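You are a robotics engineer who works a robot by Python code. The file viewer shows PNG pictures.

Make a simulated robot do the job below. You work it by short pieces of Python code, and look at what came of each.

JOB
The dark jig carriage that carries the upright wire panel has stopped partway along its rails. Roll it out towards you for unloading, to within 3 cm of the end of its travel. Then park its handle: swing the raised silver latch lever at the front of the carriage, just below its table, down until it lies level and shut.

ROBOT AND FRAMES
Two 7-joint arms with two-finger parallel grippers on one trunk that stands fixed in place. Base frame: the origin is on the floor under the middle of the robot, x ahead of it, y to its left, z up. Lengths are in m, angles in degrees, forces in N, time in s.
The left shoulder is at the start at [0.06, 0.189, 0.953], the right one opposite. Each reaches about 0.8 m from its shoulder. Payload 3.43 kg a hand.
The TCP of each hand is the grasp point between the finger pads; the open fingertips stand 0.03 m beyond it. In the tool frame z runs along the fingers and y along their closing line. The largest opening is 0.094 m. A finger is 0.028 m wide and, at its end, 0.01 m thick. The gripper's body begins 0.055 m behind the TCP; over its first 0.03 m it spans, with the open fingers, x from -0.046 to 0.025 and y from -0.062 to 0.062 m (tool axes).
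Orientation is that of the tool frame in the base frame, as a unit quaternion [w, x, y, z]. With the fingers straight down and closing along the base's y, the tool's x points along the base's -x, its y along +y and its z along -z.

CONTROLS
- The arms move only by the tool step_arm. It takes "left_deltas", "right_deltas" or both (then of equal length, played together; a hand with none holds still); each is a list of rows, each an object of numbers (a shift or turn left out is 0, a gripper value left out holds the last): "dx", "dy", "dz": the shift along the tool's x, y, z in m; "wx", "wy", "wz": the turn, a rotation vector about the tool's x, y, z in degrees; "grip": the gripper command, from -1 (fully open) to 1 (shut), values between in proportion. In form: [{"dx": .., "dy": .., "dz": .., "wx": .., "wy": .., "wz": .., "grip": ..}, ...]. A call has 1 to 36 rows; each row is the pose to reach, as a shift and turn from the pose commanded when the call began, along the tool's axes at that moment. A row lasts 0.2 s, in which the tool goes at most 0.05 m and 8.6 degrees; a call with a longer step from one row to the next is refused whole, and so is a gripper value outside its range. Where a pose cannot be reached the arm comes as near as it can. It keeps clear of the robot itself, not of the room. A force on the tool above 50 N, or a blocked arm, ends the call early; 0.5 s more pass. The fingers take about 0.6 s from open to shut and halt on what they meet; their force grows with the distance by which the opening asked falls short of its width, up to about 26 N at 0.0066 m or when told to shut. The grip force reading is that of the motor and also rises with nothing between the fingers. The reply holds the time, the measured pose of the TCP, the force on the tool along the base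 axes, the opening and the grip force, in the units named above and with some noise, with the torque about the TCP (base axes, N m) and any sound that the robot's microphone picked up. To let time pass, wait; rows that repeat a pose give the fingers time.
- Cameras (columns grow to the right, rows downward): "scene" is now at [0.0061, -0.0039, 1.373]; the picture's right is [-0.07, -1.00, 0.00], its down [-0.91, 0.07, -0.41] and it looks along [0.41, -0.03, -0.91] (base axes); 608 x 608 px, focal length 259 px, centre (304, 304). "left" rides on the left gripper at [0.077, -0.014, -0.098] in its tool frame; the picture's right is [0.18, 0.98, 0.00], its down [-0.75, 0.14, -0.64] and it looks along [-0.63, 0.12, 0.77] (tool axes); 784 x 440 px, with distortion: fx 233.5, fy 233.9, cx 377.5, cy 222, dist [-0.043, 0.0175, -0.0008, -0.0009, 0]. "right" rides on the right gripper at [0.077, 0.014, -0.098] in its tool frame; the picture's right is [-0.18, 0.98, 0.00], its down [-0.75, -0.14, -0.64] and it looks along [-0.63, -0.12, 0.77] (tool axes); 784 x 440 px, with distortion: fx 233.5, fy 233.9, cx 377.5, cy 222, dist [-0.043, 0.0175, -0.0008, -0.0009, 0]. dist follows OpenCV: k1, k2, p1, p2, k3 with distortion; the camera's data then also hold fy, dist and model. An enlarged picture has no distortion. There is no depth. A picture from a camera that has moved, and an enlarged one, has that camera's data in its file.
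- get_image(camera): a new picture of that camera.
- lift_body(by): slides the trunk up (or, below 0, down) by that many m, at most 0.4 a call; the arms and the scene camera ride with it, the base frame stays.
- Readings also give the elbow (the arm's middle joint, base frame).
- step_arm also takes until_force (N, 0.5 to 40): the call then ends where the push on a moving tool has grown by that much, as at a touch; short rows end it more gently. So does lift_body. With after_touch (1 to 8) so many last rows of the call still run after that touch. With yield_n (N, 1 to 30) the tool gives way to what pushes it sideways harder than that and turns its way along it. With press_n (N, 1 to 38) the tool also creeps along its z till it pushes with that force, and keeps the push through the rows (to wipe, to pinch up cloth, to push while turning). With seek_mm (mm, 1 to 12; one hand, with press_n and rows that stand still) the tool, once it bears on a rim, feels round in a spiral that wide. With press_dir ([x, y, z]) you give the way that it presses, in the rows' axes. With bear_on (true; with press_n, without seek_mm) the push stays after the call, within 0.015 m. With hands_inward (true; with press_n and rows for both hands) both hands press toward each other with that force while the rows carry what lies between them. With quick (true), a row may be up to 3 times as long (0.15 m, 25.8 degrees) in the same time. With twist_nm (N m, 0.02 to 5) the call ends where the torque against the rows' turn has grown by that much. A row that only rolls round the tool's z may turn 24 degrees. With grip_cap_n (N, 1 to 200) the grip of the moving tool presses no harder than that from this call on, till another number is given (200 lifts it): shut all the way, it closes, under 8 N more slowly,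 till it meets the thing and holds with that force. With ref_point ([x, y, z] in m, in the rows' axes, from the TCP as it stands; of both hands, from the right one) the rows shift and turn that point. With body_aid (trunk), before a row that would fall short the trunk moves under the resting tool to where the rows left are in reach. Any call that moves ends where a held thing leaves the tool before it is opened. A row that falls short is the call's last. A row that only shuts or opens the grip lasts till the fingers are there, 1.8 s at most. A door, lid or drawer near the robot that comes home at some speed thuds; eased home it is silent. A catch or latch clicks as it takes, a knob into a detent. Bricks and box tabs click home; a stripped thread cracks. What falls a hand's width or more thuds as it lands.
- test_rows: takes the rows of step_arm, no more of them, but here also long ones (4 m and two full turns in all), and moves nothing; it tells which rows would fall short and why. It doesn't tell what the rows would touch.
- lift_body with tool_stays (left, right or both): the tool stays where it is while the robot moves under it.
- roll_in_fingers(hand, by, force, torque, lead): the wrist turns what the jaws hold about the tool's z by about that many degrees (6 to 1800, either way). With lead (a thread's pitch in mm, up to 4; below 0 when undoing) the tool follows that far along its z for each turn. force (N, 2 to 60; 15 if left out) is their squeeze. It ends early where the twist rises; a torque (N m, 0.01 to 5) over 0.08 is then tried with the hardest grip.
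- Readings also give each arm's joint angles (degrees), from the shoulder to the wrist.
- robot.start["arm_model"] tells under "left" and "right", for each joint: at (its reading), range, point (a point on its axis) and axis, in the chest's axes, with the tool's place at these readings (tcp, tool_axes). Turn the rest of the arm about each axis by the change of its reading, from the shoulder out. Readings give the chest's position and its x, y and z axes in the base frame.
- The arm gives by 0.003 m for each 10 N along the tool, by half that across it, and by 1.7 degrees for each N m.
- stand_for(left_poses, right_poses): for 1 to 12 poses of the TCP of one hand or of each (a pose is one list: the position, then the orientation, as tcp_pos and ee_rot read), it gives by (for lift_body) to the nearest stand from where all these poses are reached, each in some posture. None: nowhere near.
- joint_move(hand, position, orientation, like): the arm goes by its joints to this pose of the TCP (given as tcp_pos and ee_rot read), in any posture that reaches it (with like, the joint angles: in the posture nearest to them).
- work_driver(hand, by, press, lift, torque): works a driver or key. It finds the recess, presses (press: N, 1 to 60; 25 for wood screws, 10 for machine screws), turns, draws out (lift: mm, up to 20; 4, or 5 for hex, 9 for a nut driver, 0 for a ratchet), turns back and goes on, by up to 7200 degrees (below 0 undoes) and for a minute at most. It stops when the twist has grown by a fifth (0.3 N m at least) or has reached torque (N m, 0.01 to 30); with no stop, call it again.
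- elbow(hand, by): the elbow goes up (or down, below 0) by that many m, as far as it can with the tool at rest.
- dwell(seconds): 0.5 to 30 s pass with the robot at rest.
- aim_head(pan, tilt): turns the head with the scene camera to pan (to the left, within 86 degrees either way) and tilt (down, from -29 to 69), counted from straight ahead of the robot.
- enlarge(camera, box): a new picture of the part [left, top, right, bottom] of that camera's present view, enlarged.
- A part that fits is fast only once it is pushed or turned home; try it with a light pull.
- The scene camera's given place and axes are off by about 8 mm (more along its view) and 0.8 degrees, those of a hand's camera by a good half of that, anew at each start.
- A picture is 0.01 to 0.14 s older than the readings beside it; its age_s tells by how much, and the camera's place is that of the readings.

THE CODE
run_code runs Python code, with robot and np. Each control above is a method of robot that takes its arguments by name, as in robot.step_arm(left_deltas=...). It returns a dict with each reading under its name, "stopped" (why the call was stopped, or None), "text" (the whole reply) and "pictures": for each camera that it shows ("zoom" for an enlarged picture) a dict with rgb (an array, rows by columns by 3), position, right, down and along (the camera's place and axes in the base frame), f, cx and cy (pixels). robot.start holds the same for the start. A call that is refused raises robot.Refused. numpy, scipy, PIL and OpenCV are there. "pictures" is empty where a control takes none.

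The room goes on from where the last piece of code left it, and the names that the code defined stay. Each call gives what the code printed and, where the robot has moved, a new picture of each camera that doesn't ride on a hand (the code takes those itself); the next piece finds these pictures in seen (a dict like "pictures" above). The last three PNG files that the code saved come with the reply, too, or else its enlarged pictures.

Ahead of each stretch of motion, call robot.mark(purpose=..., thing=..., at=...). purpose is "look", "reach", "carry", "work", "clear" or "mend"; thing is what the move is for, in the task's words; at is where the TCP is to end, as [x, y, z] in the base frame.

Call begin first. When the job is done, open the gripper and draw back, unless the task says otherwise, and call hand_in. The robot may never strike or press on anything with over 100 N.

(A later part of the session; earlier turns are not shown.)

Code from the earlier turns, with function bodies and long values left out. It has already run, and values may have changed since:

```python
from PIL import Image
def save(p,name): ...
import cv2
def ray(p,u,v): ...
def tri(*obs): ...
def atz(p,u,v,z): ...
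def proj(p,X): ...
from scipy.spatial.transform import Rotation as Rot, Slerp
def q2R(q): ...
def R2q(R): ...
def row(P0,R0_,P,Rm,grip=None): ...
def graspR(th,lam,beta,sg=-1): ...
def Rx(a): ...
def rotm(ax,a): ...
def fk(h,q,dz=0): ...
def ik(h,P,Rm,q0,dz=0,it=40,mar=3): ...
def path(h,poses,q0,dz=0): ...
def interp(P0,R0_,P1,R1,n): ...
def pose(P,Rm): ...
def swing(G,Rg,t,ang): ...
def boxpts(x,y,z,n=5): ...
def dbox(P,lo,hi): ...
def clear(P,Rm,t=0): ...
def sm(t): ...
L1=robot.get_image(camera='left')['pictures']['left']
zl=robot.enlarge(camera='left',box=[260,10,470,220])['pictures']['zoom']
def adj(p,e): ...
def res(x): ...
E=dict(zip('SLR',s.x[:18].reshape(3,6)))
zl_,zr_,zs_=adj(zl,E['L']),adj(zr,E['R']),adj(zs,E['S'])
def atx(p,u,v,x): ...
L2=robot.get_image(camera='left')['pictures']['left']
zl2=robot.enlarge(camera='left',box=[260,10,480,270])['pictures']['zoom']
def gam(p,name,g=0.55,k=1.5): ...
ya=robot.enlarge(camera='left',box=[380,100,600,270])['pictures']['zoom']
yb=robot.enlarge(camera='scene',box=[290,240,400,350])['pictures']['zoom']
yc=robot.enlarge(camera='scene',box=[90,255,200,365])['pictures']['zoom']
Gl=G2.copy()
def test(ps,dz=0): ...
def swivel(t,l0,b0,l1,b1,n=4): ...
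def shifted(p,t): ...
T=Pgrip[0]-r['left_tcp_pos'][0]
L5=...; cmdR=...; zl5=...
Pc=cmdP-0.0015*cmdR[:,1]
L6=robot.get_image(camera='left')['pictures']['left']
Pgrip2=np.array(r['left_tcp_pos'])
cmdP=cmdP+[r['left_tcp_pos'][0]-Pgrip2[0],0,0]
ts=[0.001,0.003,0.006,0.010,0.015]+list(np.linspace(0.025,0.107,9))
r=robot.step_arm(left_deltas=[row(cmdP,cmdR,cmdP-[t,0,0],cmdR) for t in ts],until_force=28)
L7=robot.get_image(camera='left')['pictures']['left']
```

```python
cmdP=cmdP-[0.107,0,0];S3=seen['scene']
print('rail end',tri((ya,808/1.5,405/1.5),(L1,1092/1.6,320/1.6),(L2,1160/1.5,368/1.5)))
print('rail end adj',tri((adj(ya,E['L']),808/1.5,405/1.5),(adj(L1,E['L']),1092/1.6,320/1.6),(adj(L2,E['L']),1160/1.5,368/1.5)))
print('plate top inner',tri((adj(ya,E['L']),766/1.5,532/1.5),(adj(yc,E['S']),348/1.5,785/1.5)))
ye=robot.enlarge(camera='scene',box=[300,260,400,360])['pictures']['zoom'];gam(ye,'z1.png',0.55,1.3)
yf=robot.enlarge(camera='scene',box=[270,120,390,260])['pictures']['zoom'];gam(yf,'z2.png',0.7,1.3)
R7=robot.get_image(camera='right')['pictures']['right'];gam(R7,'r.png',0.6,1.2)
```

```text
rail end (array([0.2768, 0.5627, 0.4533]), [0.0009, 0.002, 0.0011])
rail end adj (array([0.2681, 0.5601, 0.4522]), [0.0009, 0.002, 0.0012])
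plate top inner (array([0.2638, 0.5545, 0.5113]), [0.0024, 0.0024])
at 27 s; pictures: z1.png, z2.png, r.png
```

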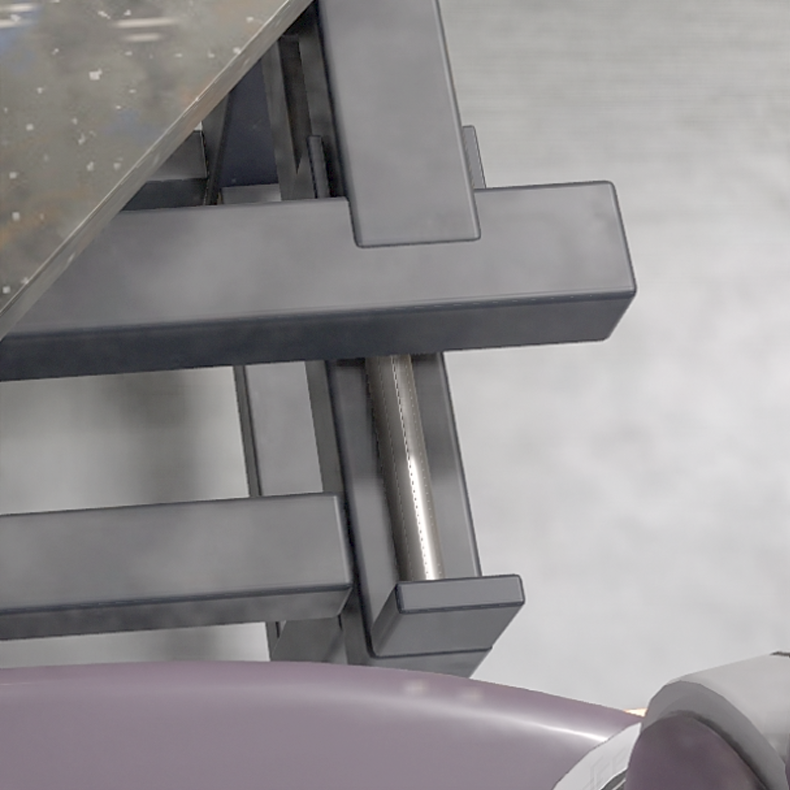

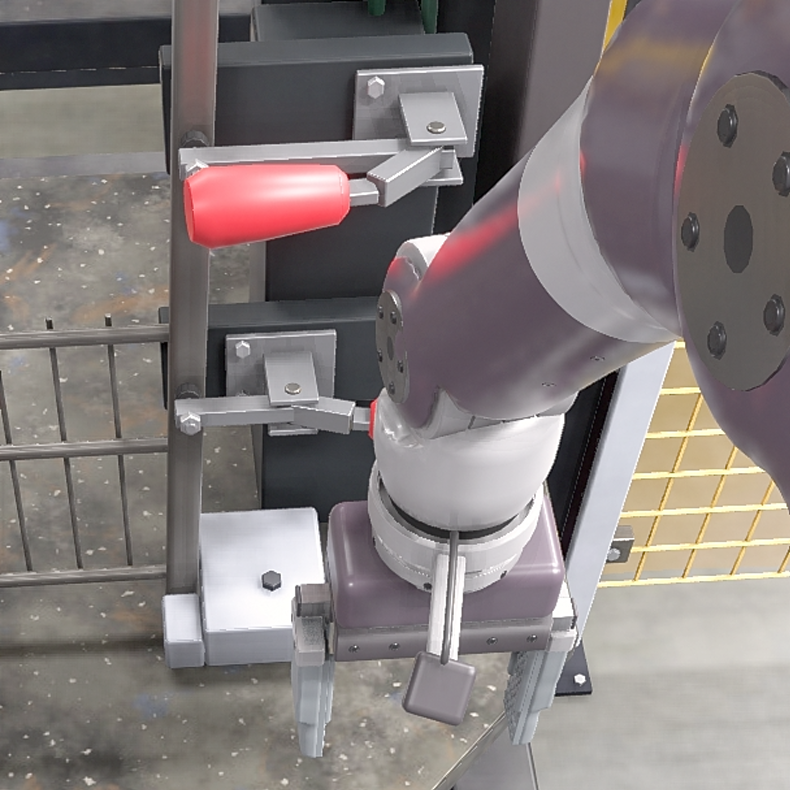

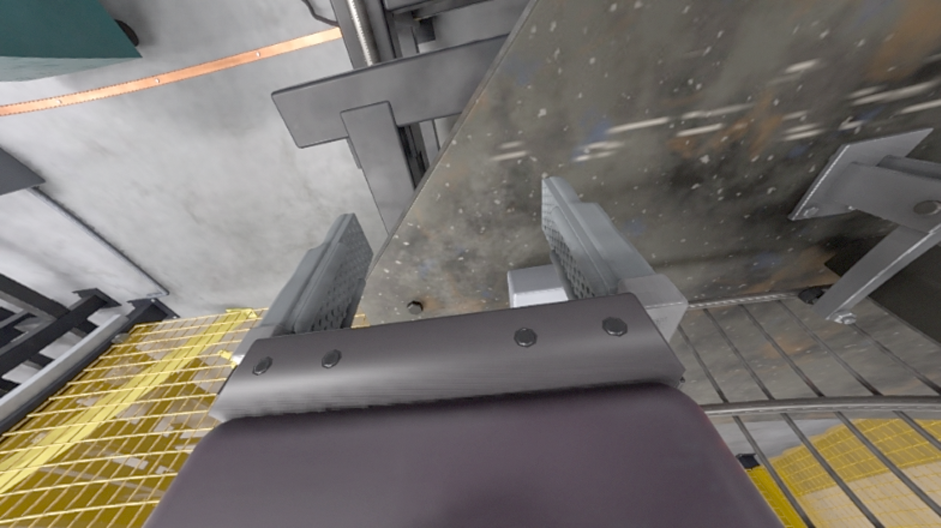

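```python
PR=np.array(r['right_tcp_pos']);RR=q2R(r['right_ee_rot'])
PR2=PR+[-0.14,-0.06,0.0]
rr=[row(PR,RR,PR+(PR2-PR)*sm(s),RR) for s in np.linspace(0,1,8)[1:]]
print(robot.test_rows(right_deltas=rr)['text'])
ts=np.array([0.001,0.003,0.006,0.010,0.015]+list(np.linspace(0.025,0.125,11)))
for b1 in (-50,-56,-60,-64):
    ps=[(cmdP-[t,0,0],graspR(71,95,-50+(b1+50)*np.clip((t-0.05)/0.06,0,1))) for t in ts]
    bad,why=test(ps);print(b1,[round(float(ts[b-1]),3) for b in bad],why,float(clear(Gl,graspR(71,95,b1))['table']))
```

```text
every row is in reach
-50 [0.085, 0.095, 0.105, 0.115, 0.125] joint 1 at its end (1 is at the shoulder) 0.044
-56 [0.105, 0.115, 0.125] joint 1 at its end (1 is at the shoulder) 0.037
-60 [0.125] joint 1 at its end (1 is at the shoulder) 0.032
-64 [0.115, 0.125] the arm would meet the robot's body 0.027
at 27 s; pictures: scene
```

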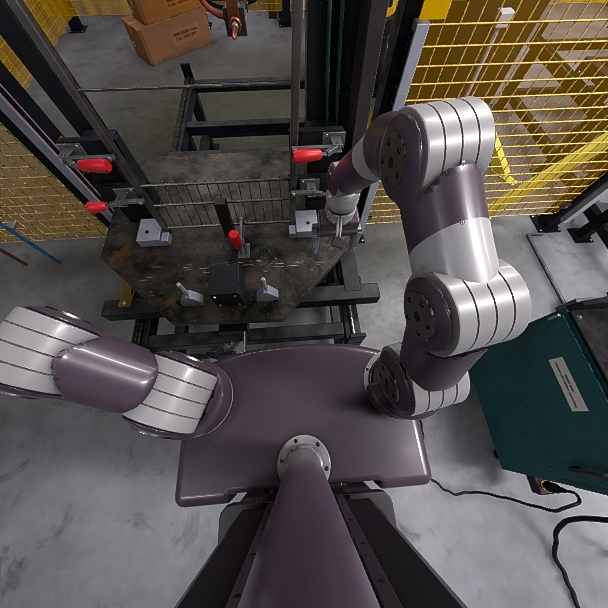

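```python
robot.mark(purpose='clear',thing='right hand out of the way of the jig carriage',at=[float(x) for x in PR2])
r=robot.step_arm(right_deltas=rr);print(r['stopped'],r['right_tcp_pos'],r['right_wrist_force'],r['left_wrist_force'],r['left_tcp_pos'])
ts=np.array([0.001,0.003,0.006,0.010]+list(np.linspace(0.014,0.116,31)))
def Rlast(t): return graspR(71,95,-50-11*np.clip((t-0.05)/0.06,0,1))
ps=[(cmdP-[t,0,0],Rlast(t)) for t in ts]
bad,why=test(ps);print(bad,why)
if not bad and r['stopped'] is None:
    P_before=np.array(r['left_tcp_pos'])
    robot.mark(purpose='work',thing='jig carriage, rolled to the end of its travel',at=[float(x) for x in ps[-1][0]])
    r=robot.step_arm(left_deltas=[row(cmdP,cmdR,P,Rm) for P,Rm in ps],until_force=24);print(r['stopped']);print(r['text'])
    L8=robot.get_image(camera='left')['pictures']['left'];gam(L8,'l.png',0.6,1)
    yg=robot.enlarge(camera='scene',box=[300,260,400,360])['pictures']['zoom'];gam(yg,'z1.png',0.55,1.3)
```

```text
None [0.305, -0.1804, 0.785] [-0.9, 0.0, -0.3] [4.8, -0.2, -0.2] [0.2188, 0.1912, 0.5904]
[] ok
stopped in row 35 (left hand): the held thing left the tool; the commanded pose is now the measured one
clock: 36.4
left_tcp_pos: [0.1022, 0.1928, 0.5895]
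left_ee_rot: [0.255, -0.001, 0.952, -0.17]
left_wrist_force: [0.0, -0.2, 0.1]
left_torque: [-0.01, 0.0, 0.0]
left_width: 0.0
left_finger_force: 20.1
left_joint angles: [129.8, 39.8, 72.6, 106.9, -63.8, -10.8, -69.4]
left_elbow: [-0.0913, 0.3703, 0.987]
right_tcp_pos: [0.3047, -0.1806, 0.7854]
right_ee_rot: [0.0, 0.0, 1.0, -0.001]
right_wrist_force: [-0.8, 0.3, -0.9]
right_torque: [-0.03, 0.02, 0.0]
right_width: 0.0941
right_finger_force: 0.0
right_joint angles: [-1.6, -5.9, 42.2, 119.9, -0.1, 23.8, 1.7]
right_elbow: [0.1653, -0.1869, 1.2259]
left joints allow a turn about the tool's z of: [170.0, -280.0]
trunk travel left (down, up): [-0.531, 0.459]
chest position: [-0.0009, -0.0002, 0.9593]
chest axes: [[1.0, 0.0, 0.0004], [0.0, 1.0, -0.0005], [-0.0004, 0.0005, 1.0]]
head pan, tilt: [-4.1, 65.8]
stopped in row 35 (left hand): the held thing left the tool; the commanded pose is now the measured one
at 36 s; pictures: scene, l.png, z1.png
```

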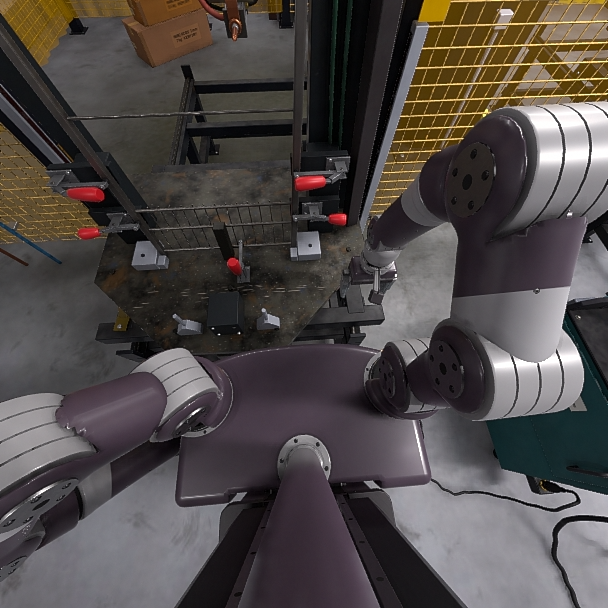

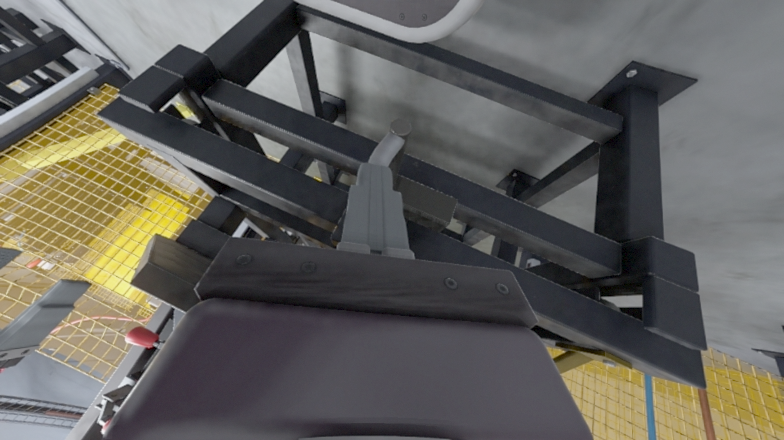

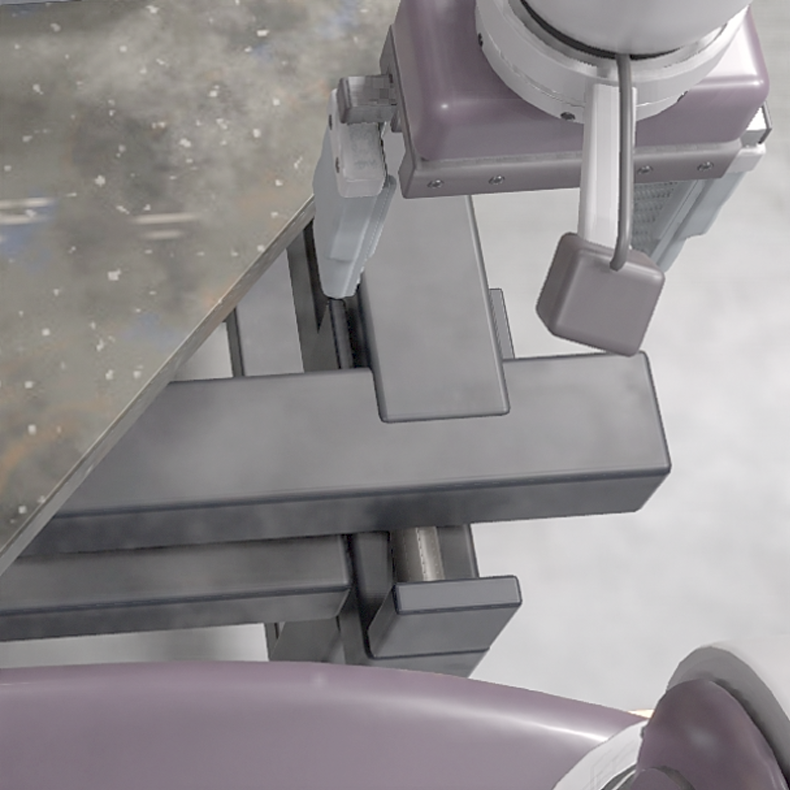

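```python
S4=seen['scene']
yg_=adj(yg,E['S']);ye_=adj(ye,E['S']);yb_=adj(yb,E['S'])
b2=atz(yb_,702/1.5,258/1.5,0.545);b3=atz(ye_,636/1.3,291/1.3,0.545);b4=atz(yg_,671/1.3,468/1.3,0.545);print(b2,b3,b4)
print('beam bottom',atz(yg_,640/1.3,511/1.3,0.495),atz(yg_,470/1.3,523/1.3,0.495))
for z in (0.50,0.51,0.52):print('plate',atz(yg_,460/1.3,579/1.3,z),atz(yg_,517/1.3,576/1.3,z))
yh=robot.enlarge(camera='left',box=[570,210,740,400])['pictures']['zoom'];gam(yh,'z1.png',0.5,1.6)
yi=robot.enlarge(camera='left',box=[80,20,260,170])['pictures']['zoom'];gam(yi,'z2.png',0.5,1.6)
yj=robot.enlarge(camera='left',box=[310,100,480,270])['pictures']['zoom'];gam(yj,'z3.png',0.6,1.6)
```

```text
[ 0.4856 -0.303   0.545 ] [ 0.3802 -0.3036  0.545 ] [ 0.2963 -0.304   0.545 ]
beam bottom [ 0.2944 -0.304   0.495 ] [ 0.2943 -0.2261  0.495 ]
plate [ 0.2669 -0.2161  0.5   ] [ 0.2665 -0.2417  0.5   ]
plate [ 0.2639 -0.2137  0.51  ] [ 0.2635 -0.2389  0.51  ]
plate [ 0.2609 -0.2113  0.52  ] [ 0.2605 -0.2362  0.52  ]
at 36 s; pictures: z1.png, z2.png, z3.png
```

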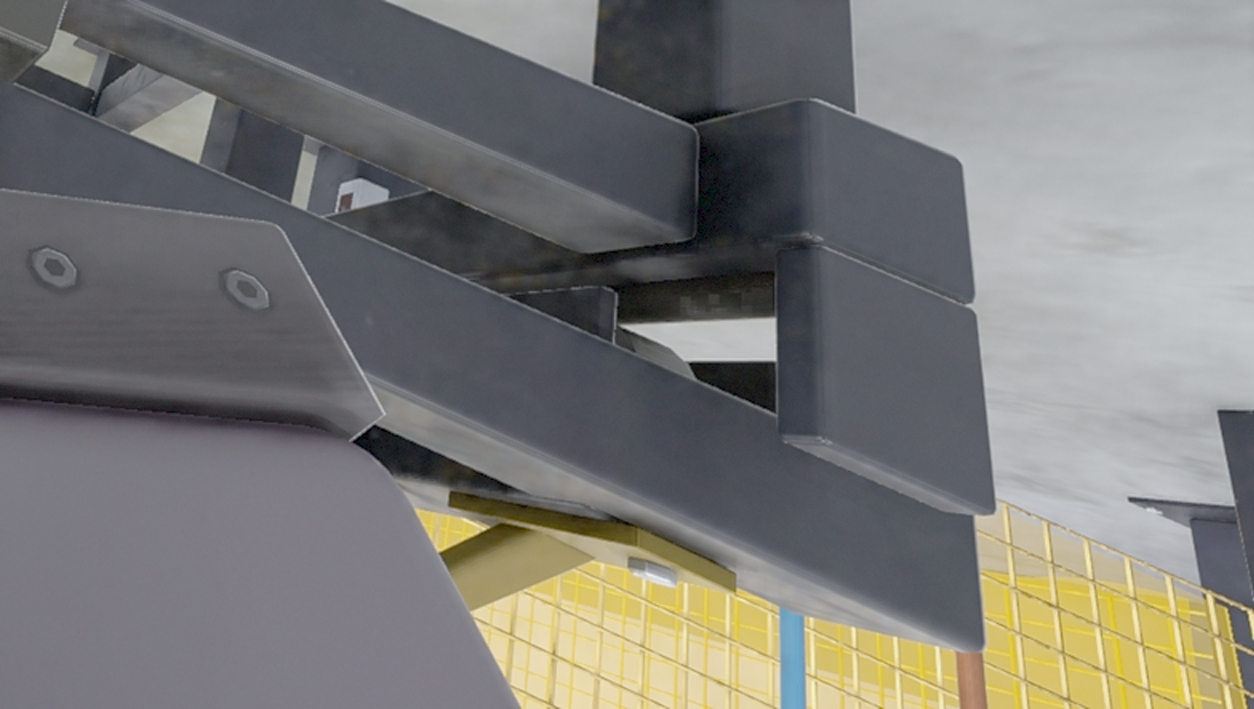

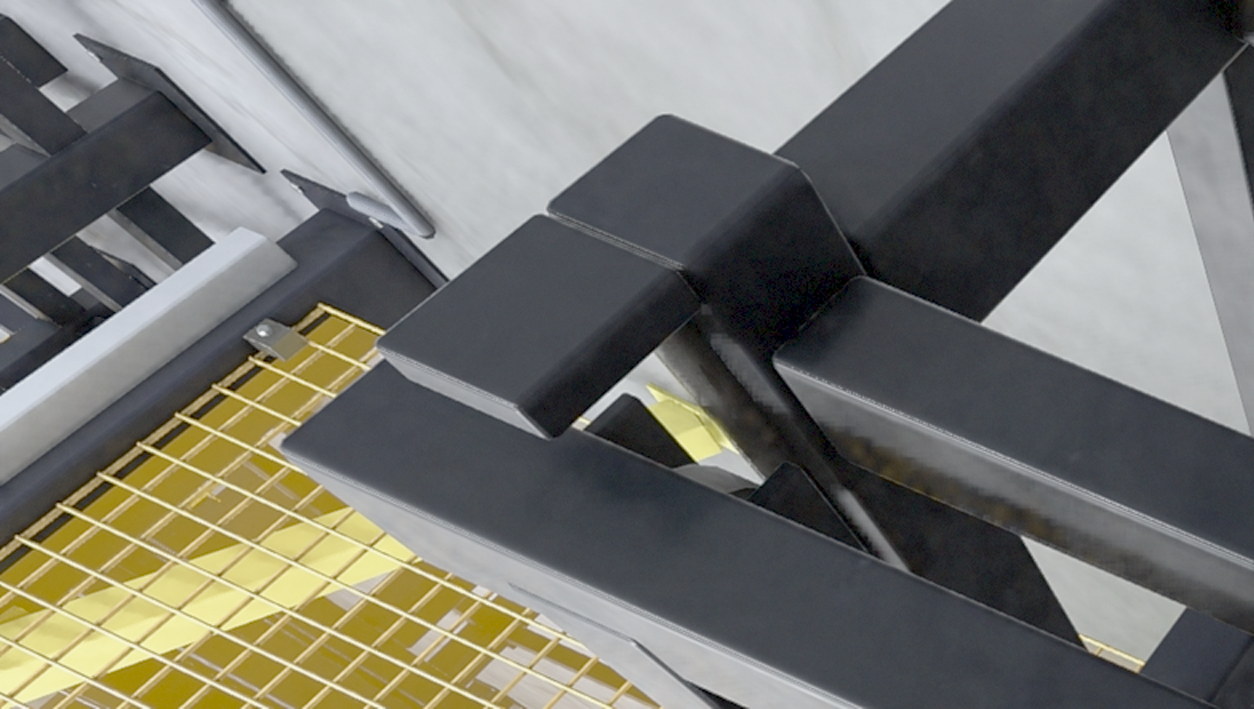

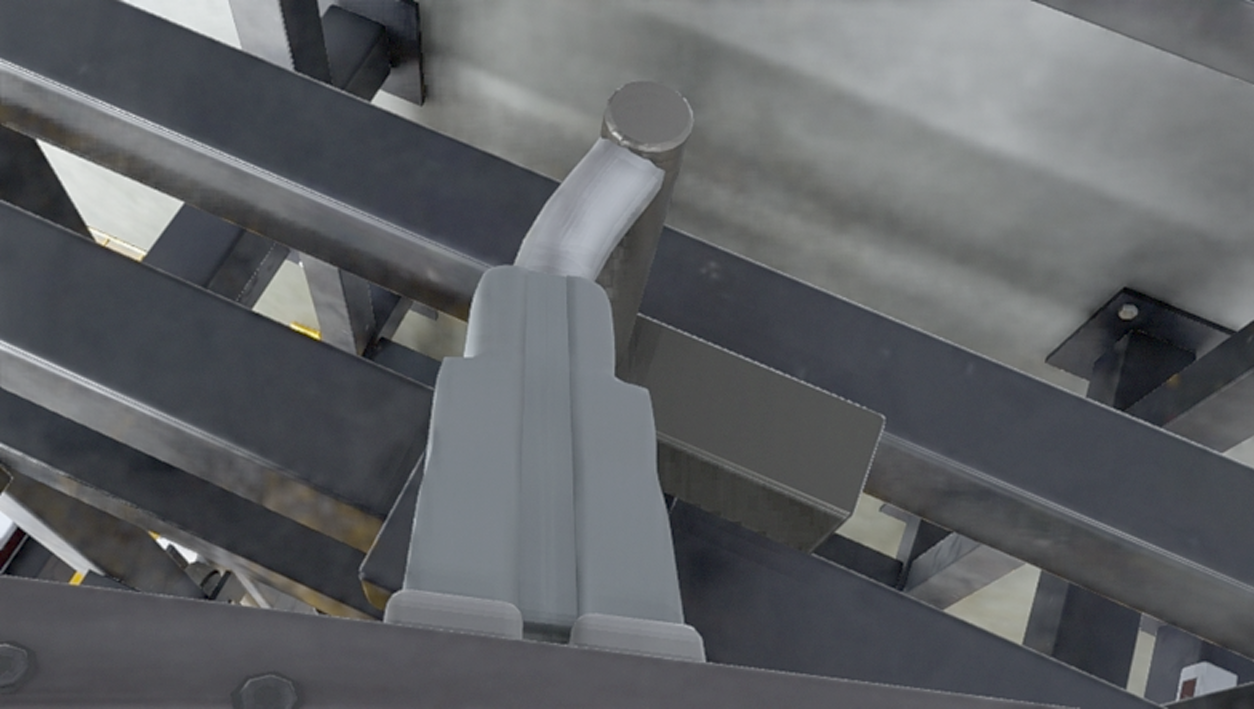

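```python
yj_=adj(yj,E['L'])
print(atz(yj_,649/1.6,116/1.6,0.5004),atz(yj,649/1.6,116/1.6,0.5063))
for X in [(0.136,0.1781,0.5237),(0.136,0.1797,0.5448),(0.136,0.1869,0.5712)]:print(proj(yj_,np.array(X)-[0,0.001,0])*1.6)
cmdP=np.array(r['left_tcp_pos']);cmdR=q2R(r['left_ee_rot'])
Pg=np.array([0.139,0.1925,0.590])
def swingP(P,Rm,a,Cc=np.array([0,0.181,0.500])):
    Q=Rx(-a);return Cc+Q@(P-Cc),Q@Rm
for lam,beta in [(95,-61),(100,-58),(105,-55),(105,-60),(110,-55)]:
    R3=graspR(71,lam,beta)
    for ex in (0,0.035):
        ps=interp(cmdP,cmdR,Pg,R3,3)+[(Pg-[ex*s,0,0],R3) for s in (0.33,0.66,1)]+[swingP(Pg-[ex,0,0],R3,a) for a in np.linspace(8,84,10)]
        print(lam,beta,ex,test(ps),float(clear(Pg,R3,0.401)['table']),float(clear(*swingP(Pg,R3,75),0.401)['blk']))
```

```text
[0.1255 0.1805 0.5004] [0.1236 0.1765 0.5063]
[579.45945095 232.28901298]
[542.61275584 319.04594733]
[518.52990734 450.35967314]
95 -61 0 ([], 'ok') 0.03 0.038
95 -61 0.035 ([], 'ok') 0.03 0.038
100 -58 0 ([], 'ok') 0.032 0.032
100 -58 0.035 ([], 'ok') 0.032 0.032
105 -55 0 ([], 'ok') 0.032 0.026
105 -55 0.035 ([], 'ok') 0.032 0.026
105 -60 0 ([], 'ok') 0.026 0.028
105 -60 0.035 ([], 'ok') 0.026 0.028
110 -55 0 ([], 'ok') 0.028 0.022
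110 -55 0.035 ([16], 'joint 6 at its end (1 is at the shoulder)') 0.028 0.022
at 36 s; pictures: scene
```

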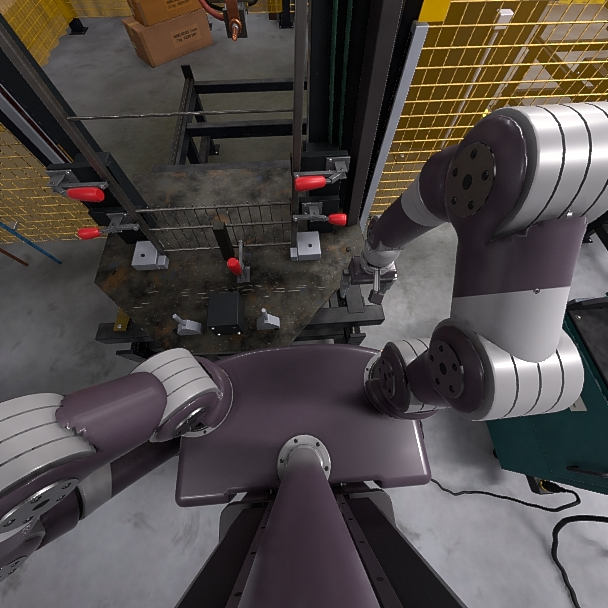

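```python
R3=graspR(71,105,-55);g=1-2*0.046/0.094
robot.mark(purpose='mend',thing='silver latch lever, gripped again after it slid out',at=[float(x) for x in Pg])
pp=interp(cmdP,cmdR,Pg,R3,100)
rows=[row(cmdP,cmdR,cmdP,cmdR,g)]+[row(cmdP,cmdR,*pp[i-1],g) for i in (10,32,58,82,96,100)]
r=robot.step_arm(left_deltas=rows);print(r['text']);cmdP,cmdR=Pg.copy(),R3.copy()
yk=robot.enlarge(camera='left',box=[260,40,480,280])['pictures']['zoom'];gam(yk,'z1.png',0.6,2)
```

```text
clock: 38.6
left_tcp_pos: [0.1377, 0.1922, 0.5921]
left_ee_rot: [0.313, 0.072, 0.927, -0.195]
left_wrist_force: [1.1, 0.3, 0.1]
left_torque: [0.02, 0.03, -0.01]
left_width: 0.0459
left_finger_force: 0.0
left_joint angles: [111.7, 55.6, 57.6, 112.6, -72.2, -22.3, -57.3]
left_elbow: [-0.0382, 0.4313, 0.9531]
right_tcp_pos: [0.3047, -0.1804, 0.7854]
right_ee_rot: [0.0, 0.0, 1.0, -0.001]
right_wrist_force: [-0.7, -0.3, -0.4]
right_torque: [0.0, 0.01, 0.01]
right_width: 0.0941
right_finger_force: 0.1
right_joint angles: [-1.6, -6.0, 42.3, 120.0, -0.1, 23.8, 1.7]
right_elbow: [0.1653, -0.1869, 1.2259]
left joints allow a turn about the tool's z of: [160.0, -260.0]
trunk travel left (down, up): [-0.531, 0.459]
chest position: [-0.0005, 0.0001, 0.9593]
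chest axes: [[1.0, 0.0, 0.0], [0.0, 1.0, -0.0007], [0.0, 0.0007, 1.0]]
head pan, tilt: [-4.1, 65.8]
at 39 s; pictures: scene, z1.png
```

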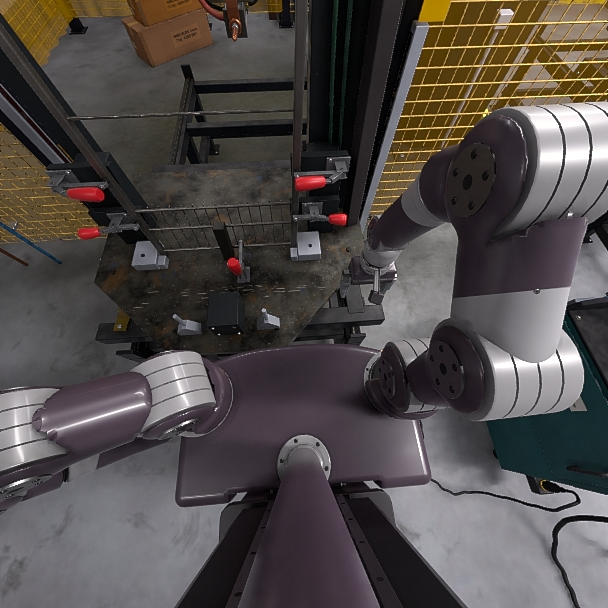

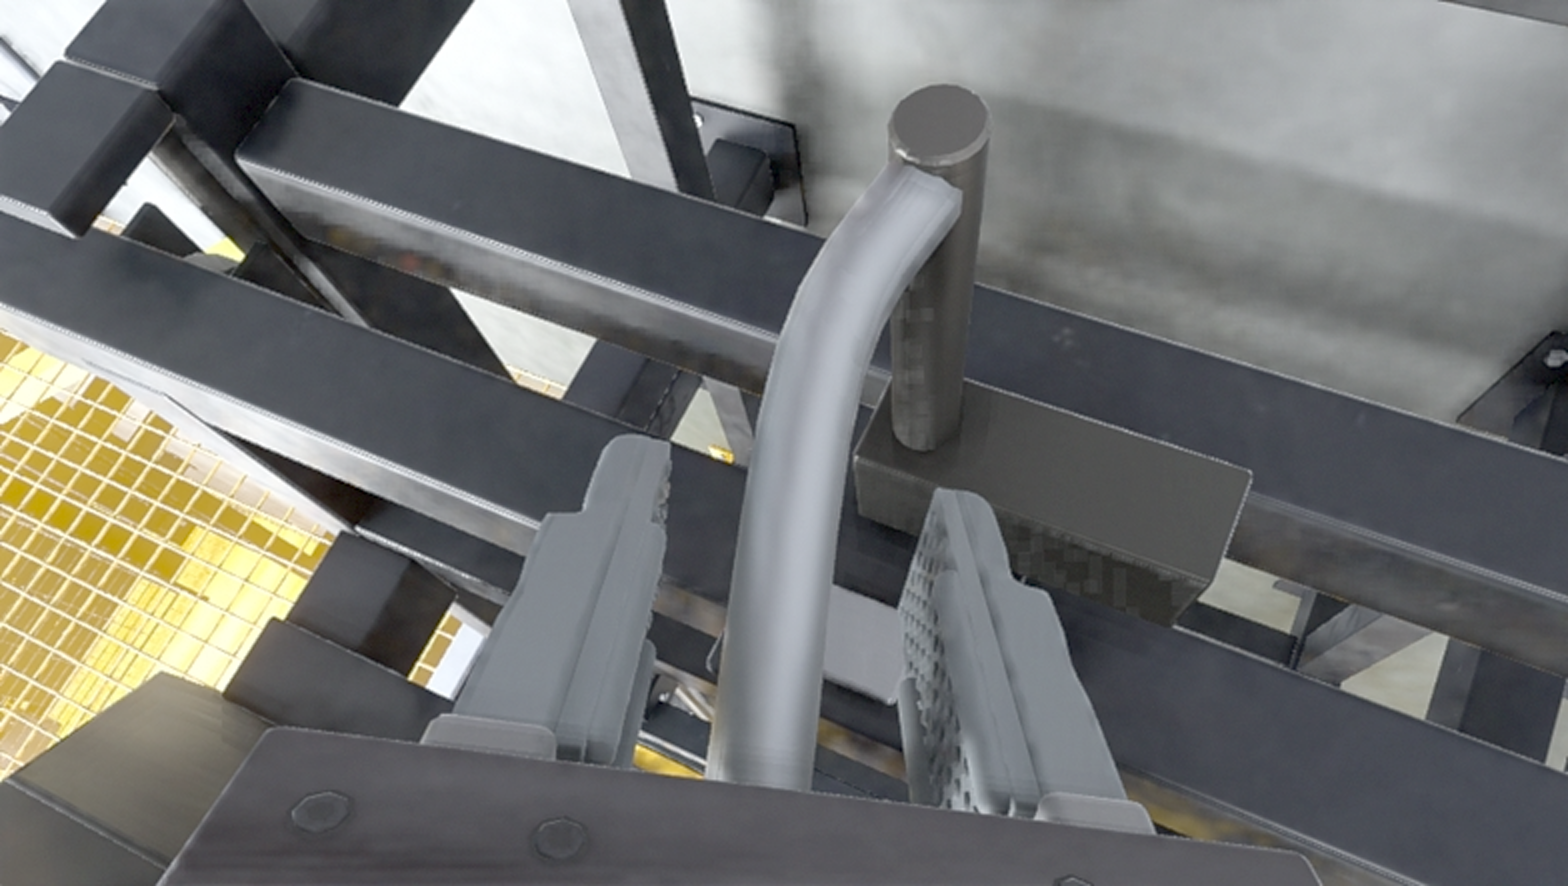

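```python
r=robot.step_arm(left_deltas=[row(cmdP,cmdR,cmdP,cmdR,1)])
print(r['left_width'],r['left_finger_force'],r['left_wrist_force'],r['left_tcp_pos'])
yA=robot.enlarge(camera='scene',box=[300,260,400,360])['pictures']['zoom']
ykA=robot.enlarge(camera='left',box=[260,40,480,280])['pictures']['zoom']
P_before=np.array(r['left_tcp_pos'])
robot.mark(purpose='work',thing='jig carriage, pulled up to its end stop',at=[float(x) for x in cmdP-[0.01,0,0]])
ts=[0.001,0.002,0.0032,0.0045,0.006,0.0075,0.009,0.010]
r=robot.step_arm(left_deltas=[row(cmdP,cmdR,cmdP-[t,0,0],cmdR) for t in ts],until_force=24);print(r['stopped']);print(r['text'])
yB=robot.enlarge(camera='scene',box=[300,260,400,360])['pictures']['zoom'];gam(yB,'z1.png',0.55,1.3)
ykB=robot.enlarge(camera='left',box=[260,40,480,280])['pictures']['zoom']
Image.fromarray(np.vstack([ykA['rgb'],ykB['rgb']])).save('z2.png')
def shift(a,b,box):
    x0,y0,x1,y1=box;A=cv2.cvtColor(a,cv2.COLOR_RGB2GRAY);B=cv2.cvtColor(b,cv2.COLOR_RGB2GRAY)
    m=cv2.matchTemplate(B,A[y0:y1,x0:x1],cv2.TM_CCOEFF_NORMED);_,v,_,l=cv2.minMaxLoc(m);return l[0]-x0,l[1]-y0,round(v,2)
print('beam',shift(yA['rgb'],yB['rgb'],(440,330,540,410)),'plate',shift(yA['rgb'],yB['rgb'],(280,435,420,520)),'px; 1 px = 0.6 mm')
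print('beam vs before',shift(yg['rgb'],yB['rgb'],(440,330,540,410)))
```

```text
0.0204 25.8 [-0.1, -1.8, 2.3] [0.1385, 0.1922, 0.5922]
None
clock: 41.5
left_tcp_pos: [0.1351, 0.1922, 0.5887]
left_ee_rot: [0.31, 0.072, 0.928, -0.194]
left_wrist_force: [22.6, 2.1, 2.2]
left_torque: [-0.05, 0.29, -0.16]
left_width: 0.0205
left_finger_force: 25.7
left_joint angles: [114.5, 55.1, 57.9, 112.5, -73.0, -20.3, -58.6]
left_elbow: [-0.0472, 0.4279, 0.9543]
right_tcp_pos: [0.3067, -0.1805, 0.7851]
right_ee_rot: [-0.002, 0.0, 1.0, -0.001]
right_wrist_force: [-1.2, -0.1, 0.6]
right_torque: [-0.01, 0.03, 0.0]
right_width: 0.0941
right_finger_force: 0.0
right_joint angles: [-1.6, -6.1, 42.3, 120.0, -0.1, 23.8, 1.7]
right_elbow: [0.1653, -0.1869, 1.2259]
left joints allow a turn about the tool's z of: [160.0, -260.0]
trunk travel left (down, up): [-0.531, 0.459]
chest position: [0.0019, -0.0006, 0.9591]
chest axes: [[1.0, -0.0001, -0.0021], [0.0001, 1.0, -0.0008], [0.0021, 0.0008, 1.0]]
head pan, tilt: [-4.1, 65.8]
beam (1, 1, 0.99) plate (1, 2, 0.99) px; 1 px = 0.6 mm
beam vs before (1, 2, 1.0)
at 41 s; pictures: scene, z1.png, z2.png
```

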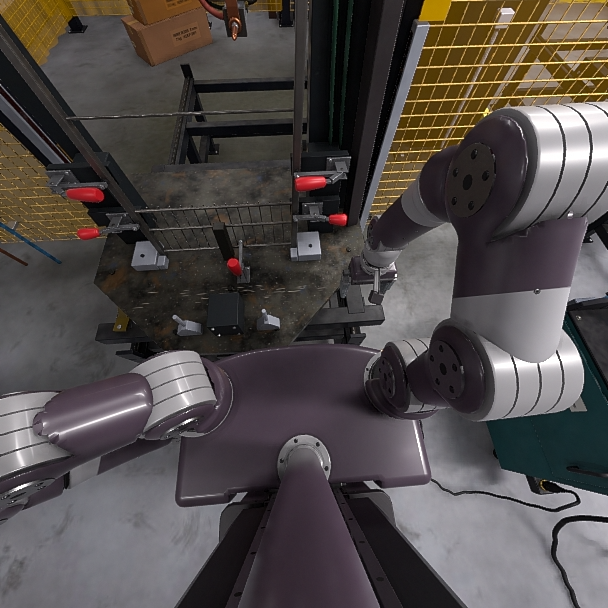

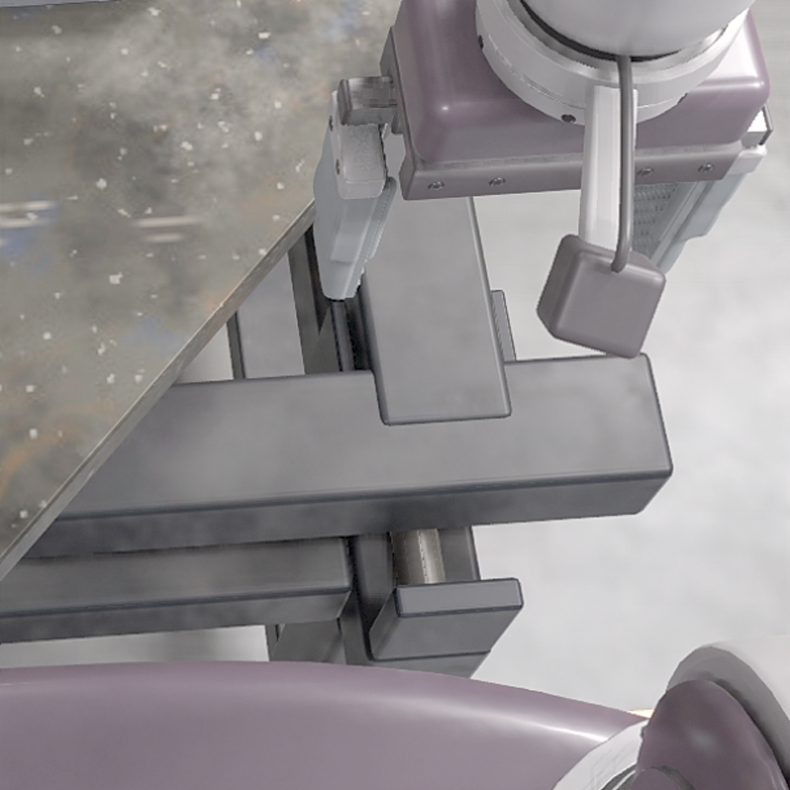

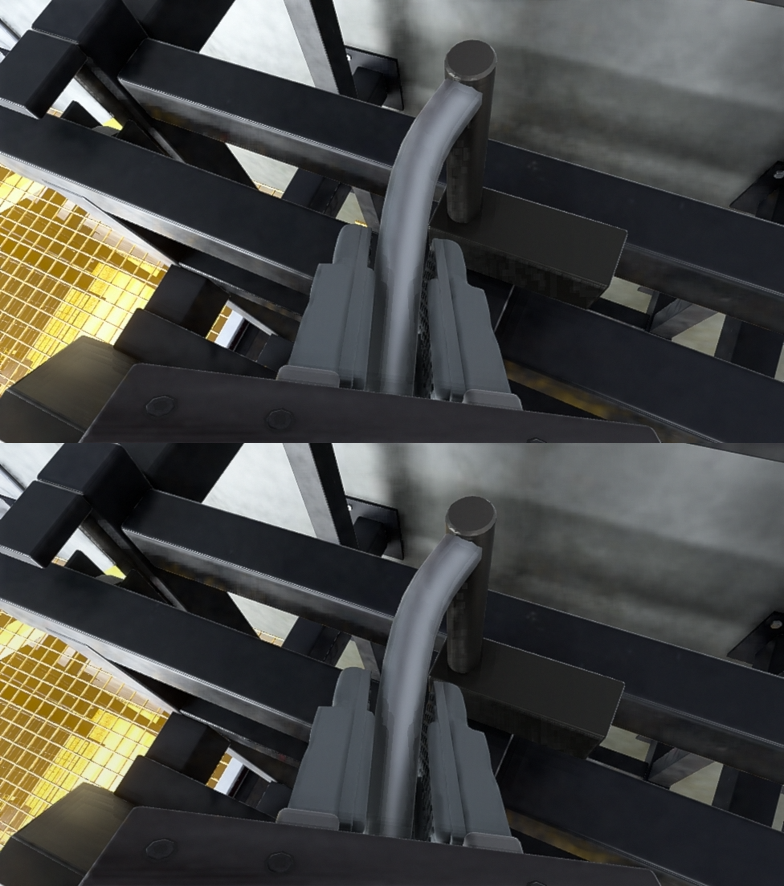

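```python
cmdP=cmdP-[0.010,0,0]
Cc=np.array([0,0.1795,0.5015]);P0s=cmdP+[0.006,0,0];R0s=cmdR.copy()
angs=[0.5,2.5,6,11,17,23,29,35,41,47,52,56,58]
ps=[(cmdP+[0.004,0,0],cmdR)]+[swingP(P0s,R0s,a,Cc) for a in angs]
print(test(ps+[swingP(P0s,R0s,a,Cc) for a in (64,70,76,82,86)]))
robot.mark(purpose='work',thing='silver latch lever, swung down to level',at=[float(x) for x in swingP(P0s,R0s,72,Cc)[0]])
r=robot.step_arm(left_deltas=[row(cmdP,cmdR,P,Rm) for P,Rm in ps]);print(r['stopped']);print(r['text'])
cmdP,cmdR=ps[-1];print(cmdP)
L9=robot.get_image(camera='left')['pictures']['left'];gam(L9,'l.png',0.6,1.3)
```

```text
([], 'ok')
None
clock: 44.7
left_tcp_pos: [0.1337, 0.2642, 0.5393]
left_ee_rot: [0.311, -0.087, 0.716, -0.619]
left_wrist_force: [-2.8, 5.8, 5.4]
left_torque: [-0.03, -0.01, 0.02]
left_width: 0.0198
left_finger_force: 25.5
left_joint angles: [99.0, 112.4, -5.4, 88.7, -154.3, -73.4, 63.4]
left_elbow: [0.0158, 0.4712, 0.8208]
right_tcp_pos: [0.3054, -0.1808, 0.7861]
right_ee_rot: [-0.001, 0.001, 1.0, -0.001]
right_wrist_force: [0.8, -0.5, -0.1]
right_torque: [0.0, -0.02, -0.01]
right_width: 0.0941
right_finger_force: 0.1
right_joint angles: [-1.5, -6.0, 42.3, 120.0, 0.0, 23.8, 1.6]
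right_elbow: [0.1653, -0.1869, 1.2259]
left joints allow a turn about the tool's z of: [230.0, -100.0]
trunk travel left (down, up): [-0.531, 0.459]
chest position: [-0.0011, 0.0022, 0.9598]
chest axes: [[1.0, 0.0002, 0.0006], [-0.0002, 1.0, -0.0013], [-0.0006, 0.0013, 1.0]]
head pan, tilt: [-4.1, 65.8]
[0.135      0.26144121 0.53737323]
at 45 s; pictures: scene, l.png
```

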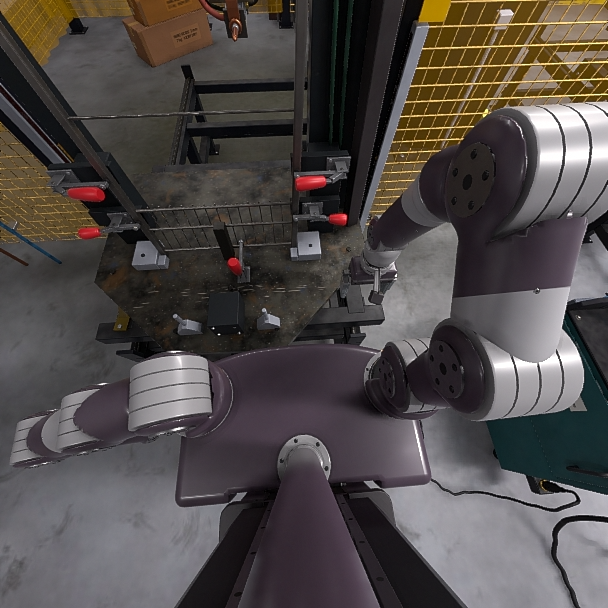

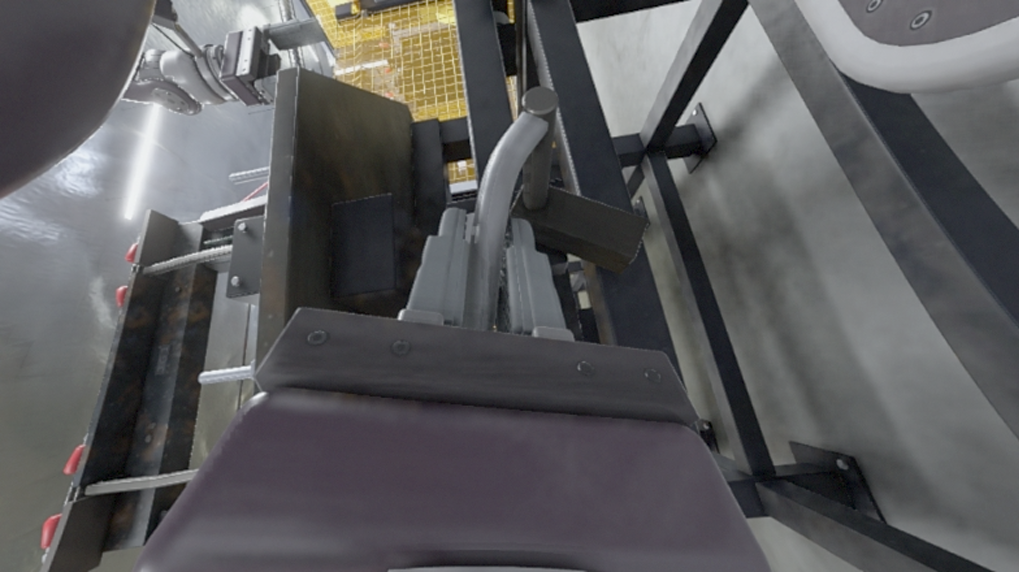

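```python
Cc=np.array([0,0.181,0.501]);P1s=cmdP+[0,0.0015,0.0008];R1s=cmdR.copy()
angs=np.r_[0.7,2,np.arange(4,37,2)]
ps=[swingP(P1s,R1s,a,Cc) for a in angs]
bad,why=test(ps);print(bad,why,[58+angs[b-1] for b in bad])
if bad: ps=ps[:bad[0]-1]
print(len(ps),ps[-1][0],'wrist',ps[-1][0]-0.205*ps[-1][1][:,2])
if len(ps)>12:
    r=robot.step_arm(left_deltas=[row(cmdP,cmdR,P,Rm) for P,Rm in ps],until_force=12);print(r['stopped']);print(r['text'])
    Rn=q2R(r['left_ee_rot']);print('turned',Rot.from_matrix(Rn@R0s.T).as_rotvec(degrees=True))
    L10=robot.get_image(camera='left')['pictures']['left'];gam(L10,'l.png',0.6,1.3)
    R10=robot.get_image(camera='right')['pictures']['right'];gam(R10,'r.png',0.6,1.3)
```

```text
[16, 17, 18, 19] joint 6 at its end (1 is at the shoulder) [np.float64(88.0), np.float64(90.0), np.float64(92.0), np.float64(94.0)]
15 [0.135      0.27080157 0.49535295] wrist [0.02142338 0.42512921 0.42249466]
None
clock: 48.4
left_tcp_pos: [0.1347, 0.2725, 0.4986]
left_ee_rot: [-0.282, 0.16, -0.549, 0.771]
left_wrist_force: [-0.1, 3.4, -0.3]
left_torque: [0.19, -0.01, 0.09]
left_width: 0.0198
left_finger_force: 26.3
left_joint angles: [99.5, 145.8, -12.8, 41.6, -152.1, -115.0, 88.9]
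left_elbow: [0.0306, 0.3678, 0.6945]
right_tcp_pos: [0.3057, -0.1809, 0.7861]
right_ee_rot: [-0.001, 0.001, 1.0, -0.001]
right_wrist_force: [-0.6, 0.2, 0.1]
right_torque: [0.0, -0.02, -0.02]
right_width: 0.0941
right_finger_force: 0.0
right_joint angles: [-1.6, -6.0, 42.2, 120.0, -0.1, 23.8, 1.7]
right_elbow: [0.1653, -0.1869, 1.2259]
left joints allow a turn about the tool's z of: [0.0, 0.0]
trunk travel left (down, up): [-0.531, 0.459]
chest position: [-0.0006, 0.0018, 0.9596]
chest axes: [[1.0, 0.0001, 0.0001], [-0.0001, 1.0, -0.001], [-0.0001, 0.001, 1.0]]
head pan, tilt: [-4.1, 65.8]
turned [-85.35266098  -0.07121717   0.11901826]
at 48 s; pictures: scene, l.png, r.png
```

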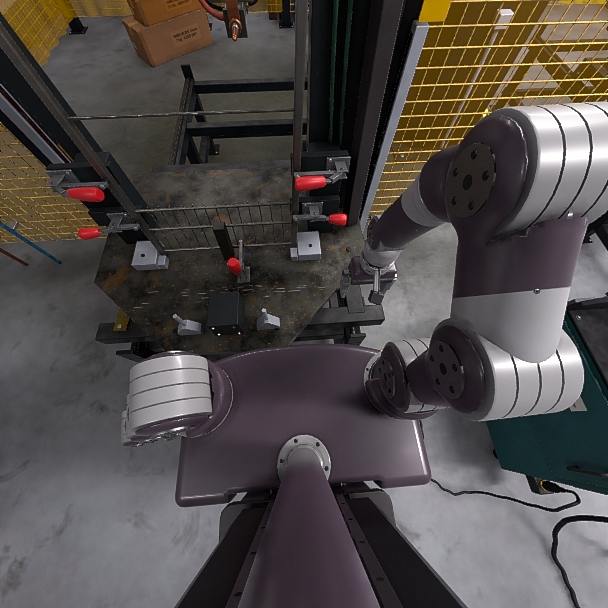

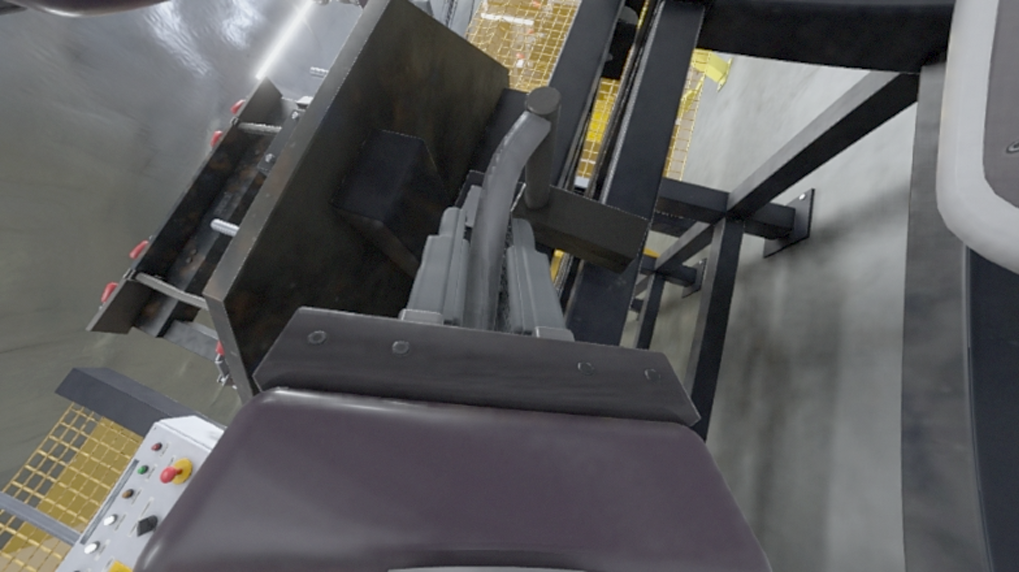

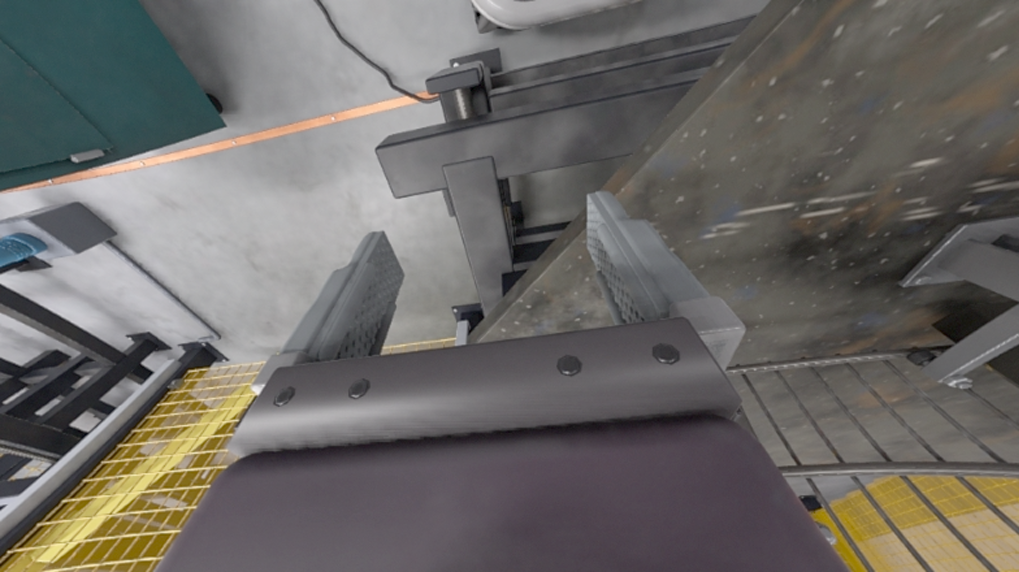

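```python
cmdP,cmdR=ps[-1]
ym=robot.enlarge(camera='left',box=[330,40,540,260])['pictures']['zoom'];gam(ym,'z1.png',0.5,2)
print({k:v for k,v in ym.items() if k!='rgb'})
yC=robot.enlarge(camera='scene',box=[300,260,400,360])['pictures']['zoom']
print('beam',shift(yB['rgb'],yC['rgb'],(440,330,540,410)),'plate',shift(yB['rgb'],yC['rgb'],(280,435,420,520)))
```

```text
{'position': array([0.0156, 0.3034, 0.4737]), 'right': array([ 0.1064, -0.3471, -0.9318]), 'down': array([ 0.2745,  0.9109, -0.3079]), 'along': array([ 0.9557, -0.223 ,  0.1921]), 'f': 459.7, 'cx': 274.9, 'cy': 366.9, 'age_s': 0.019}
beam (-1, -1, 0.99) plate (0, -2, 0.99)
at 48 s; pictures: z1.png
```

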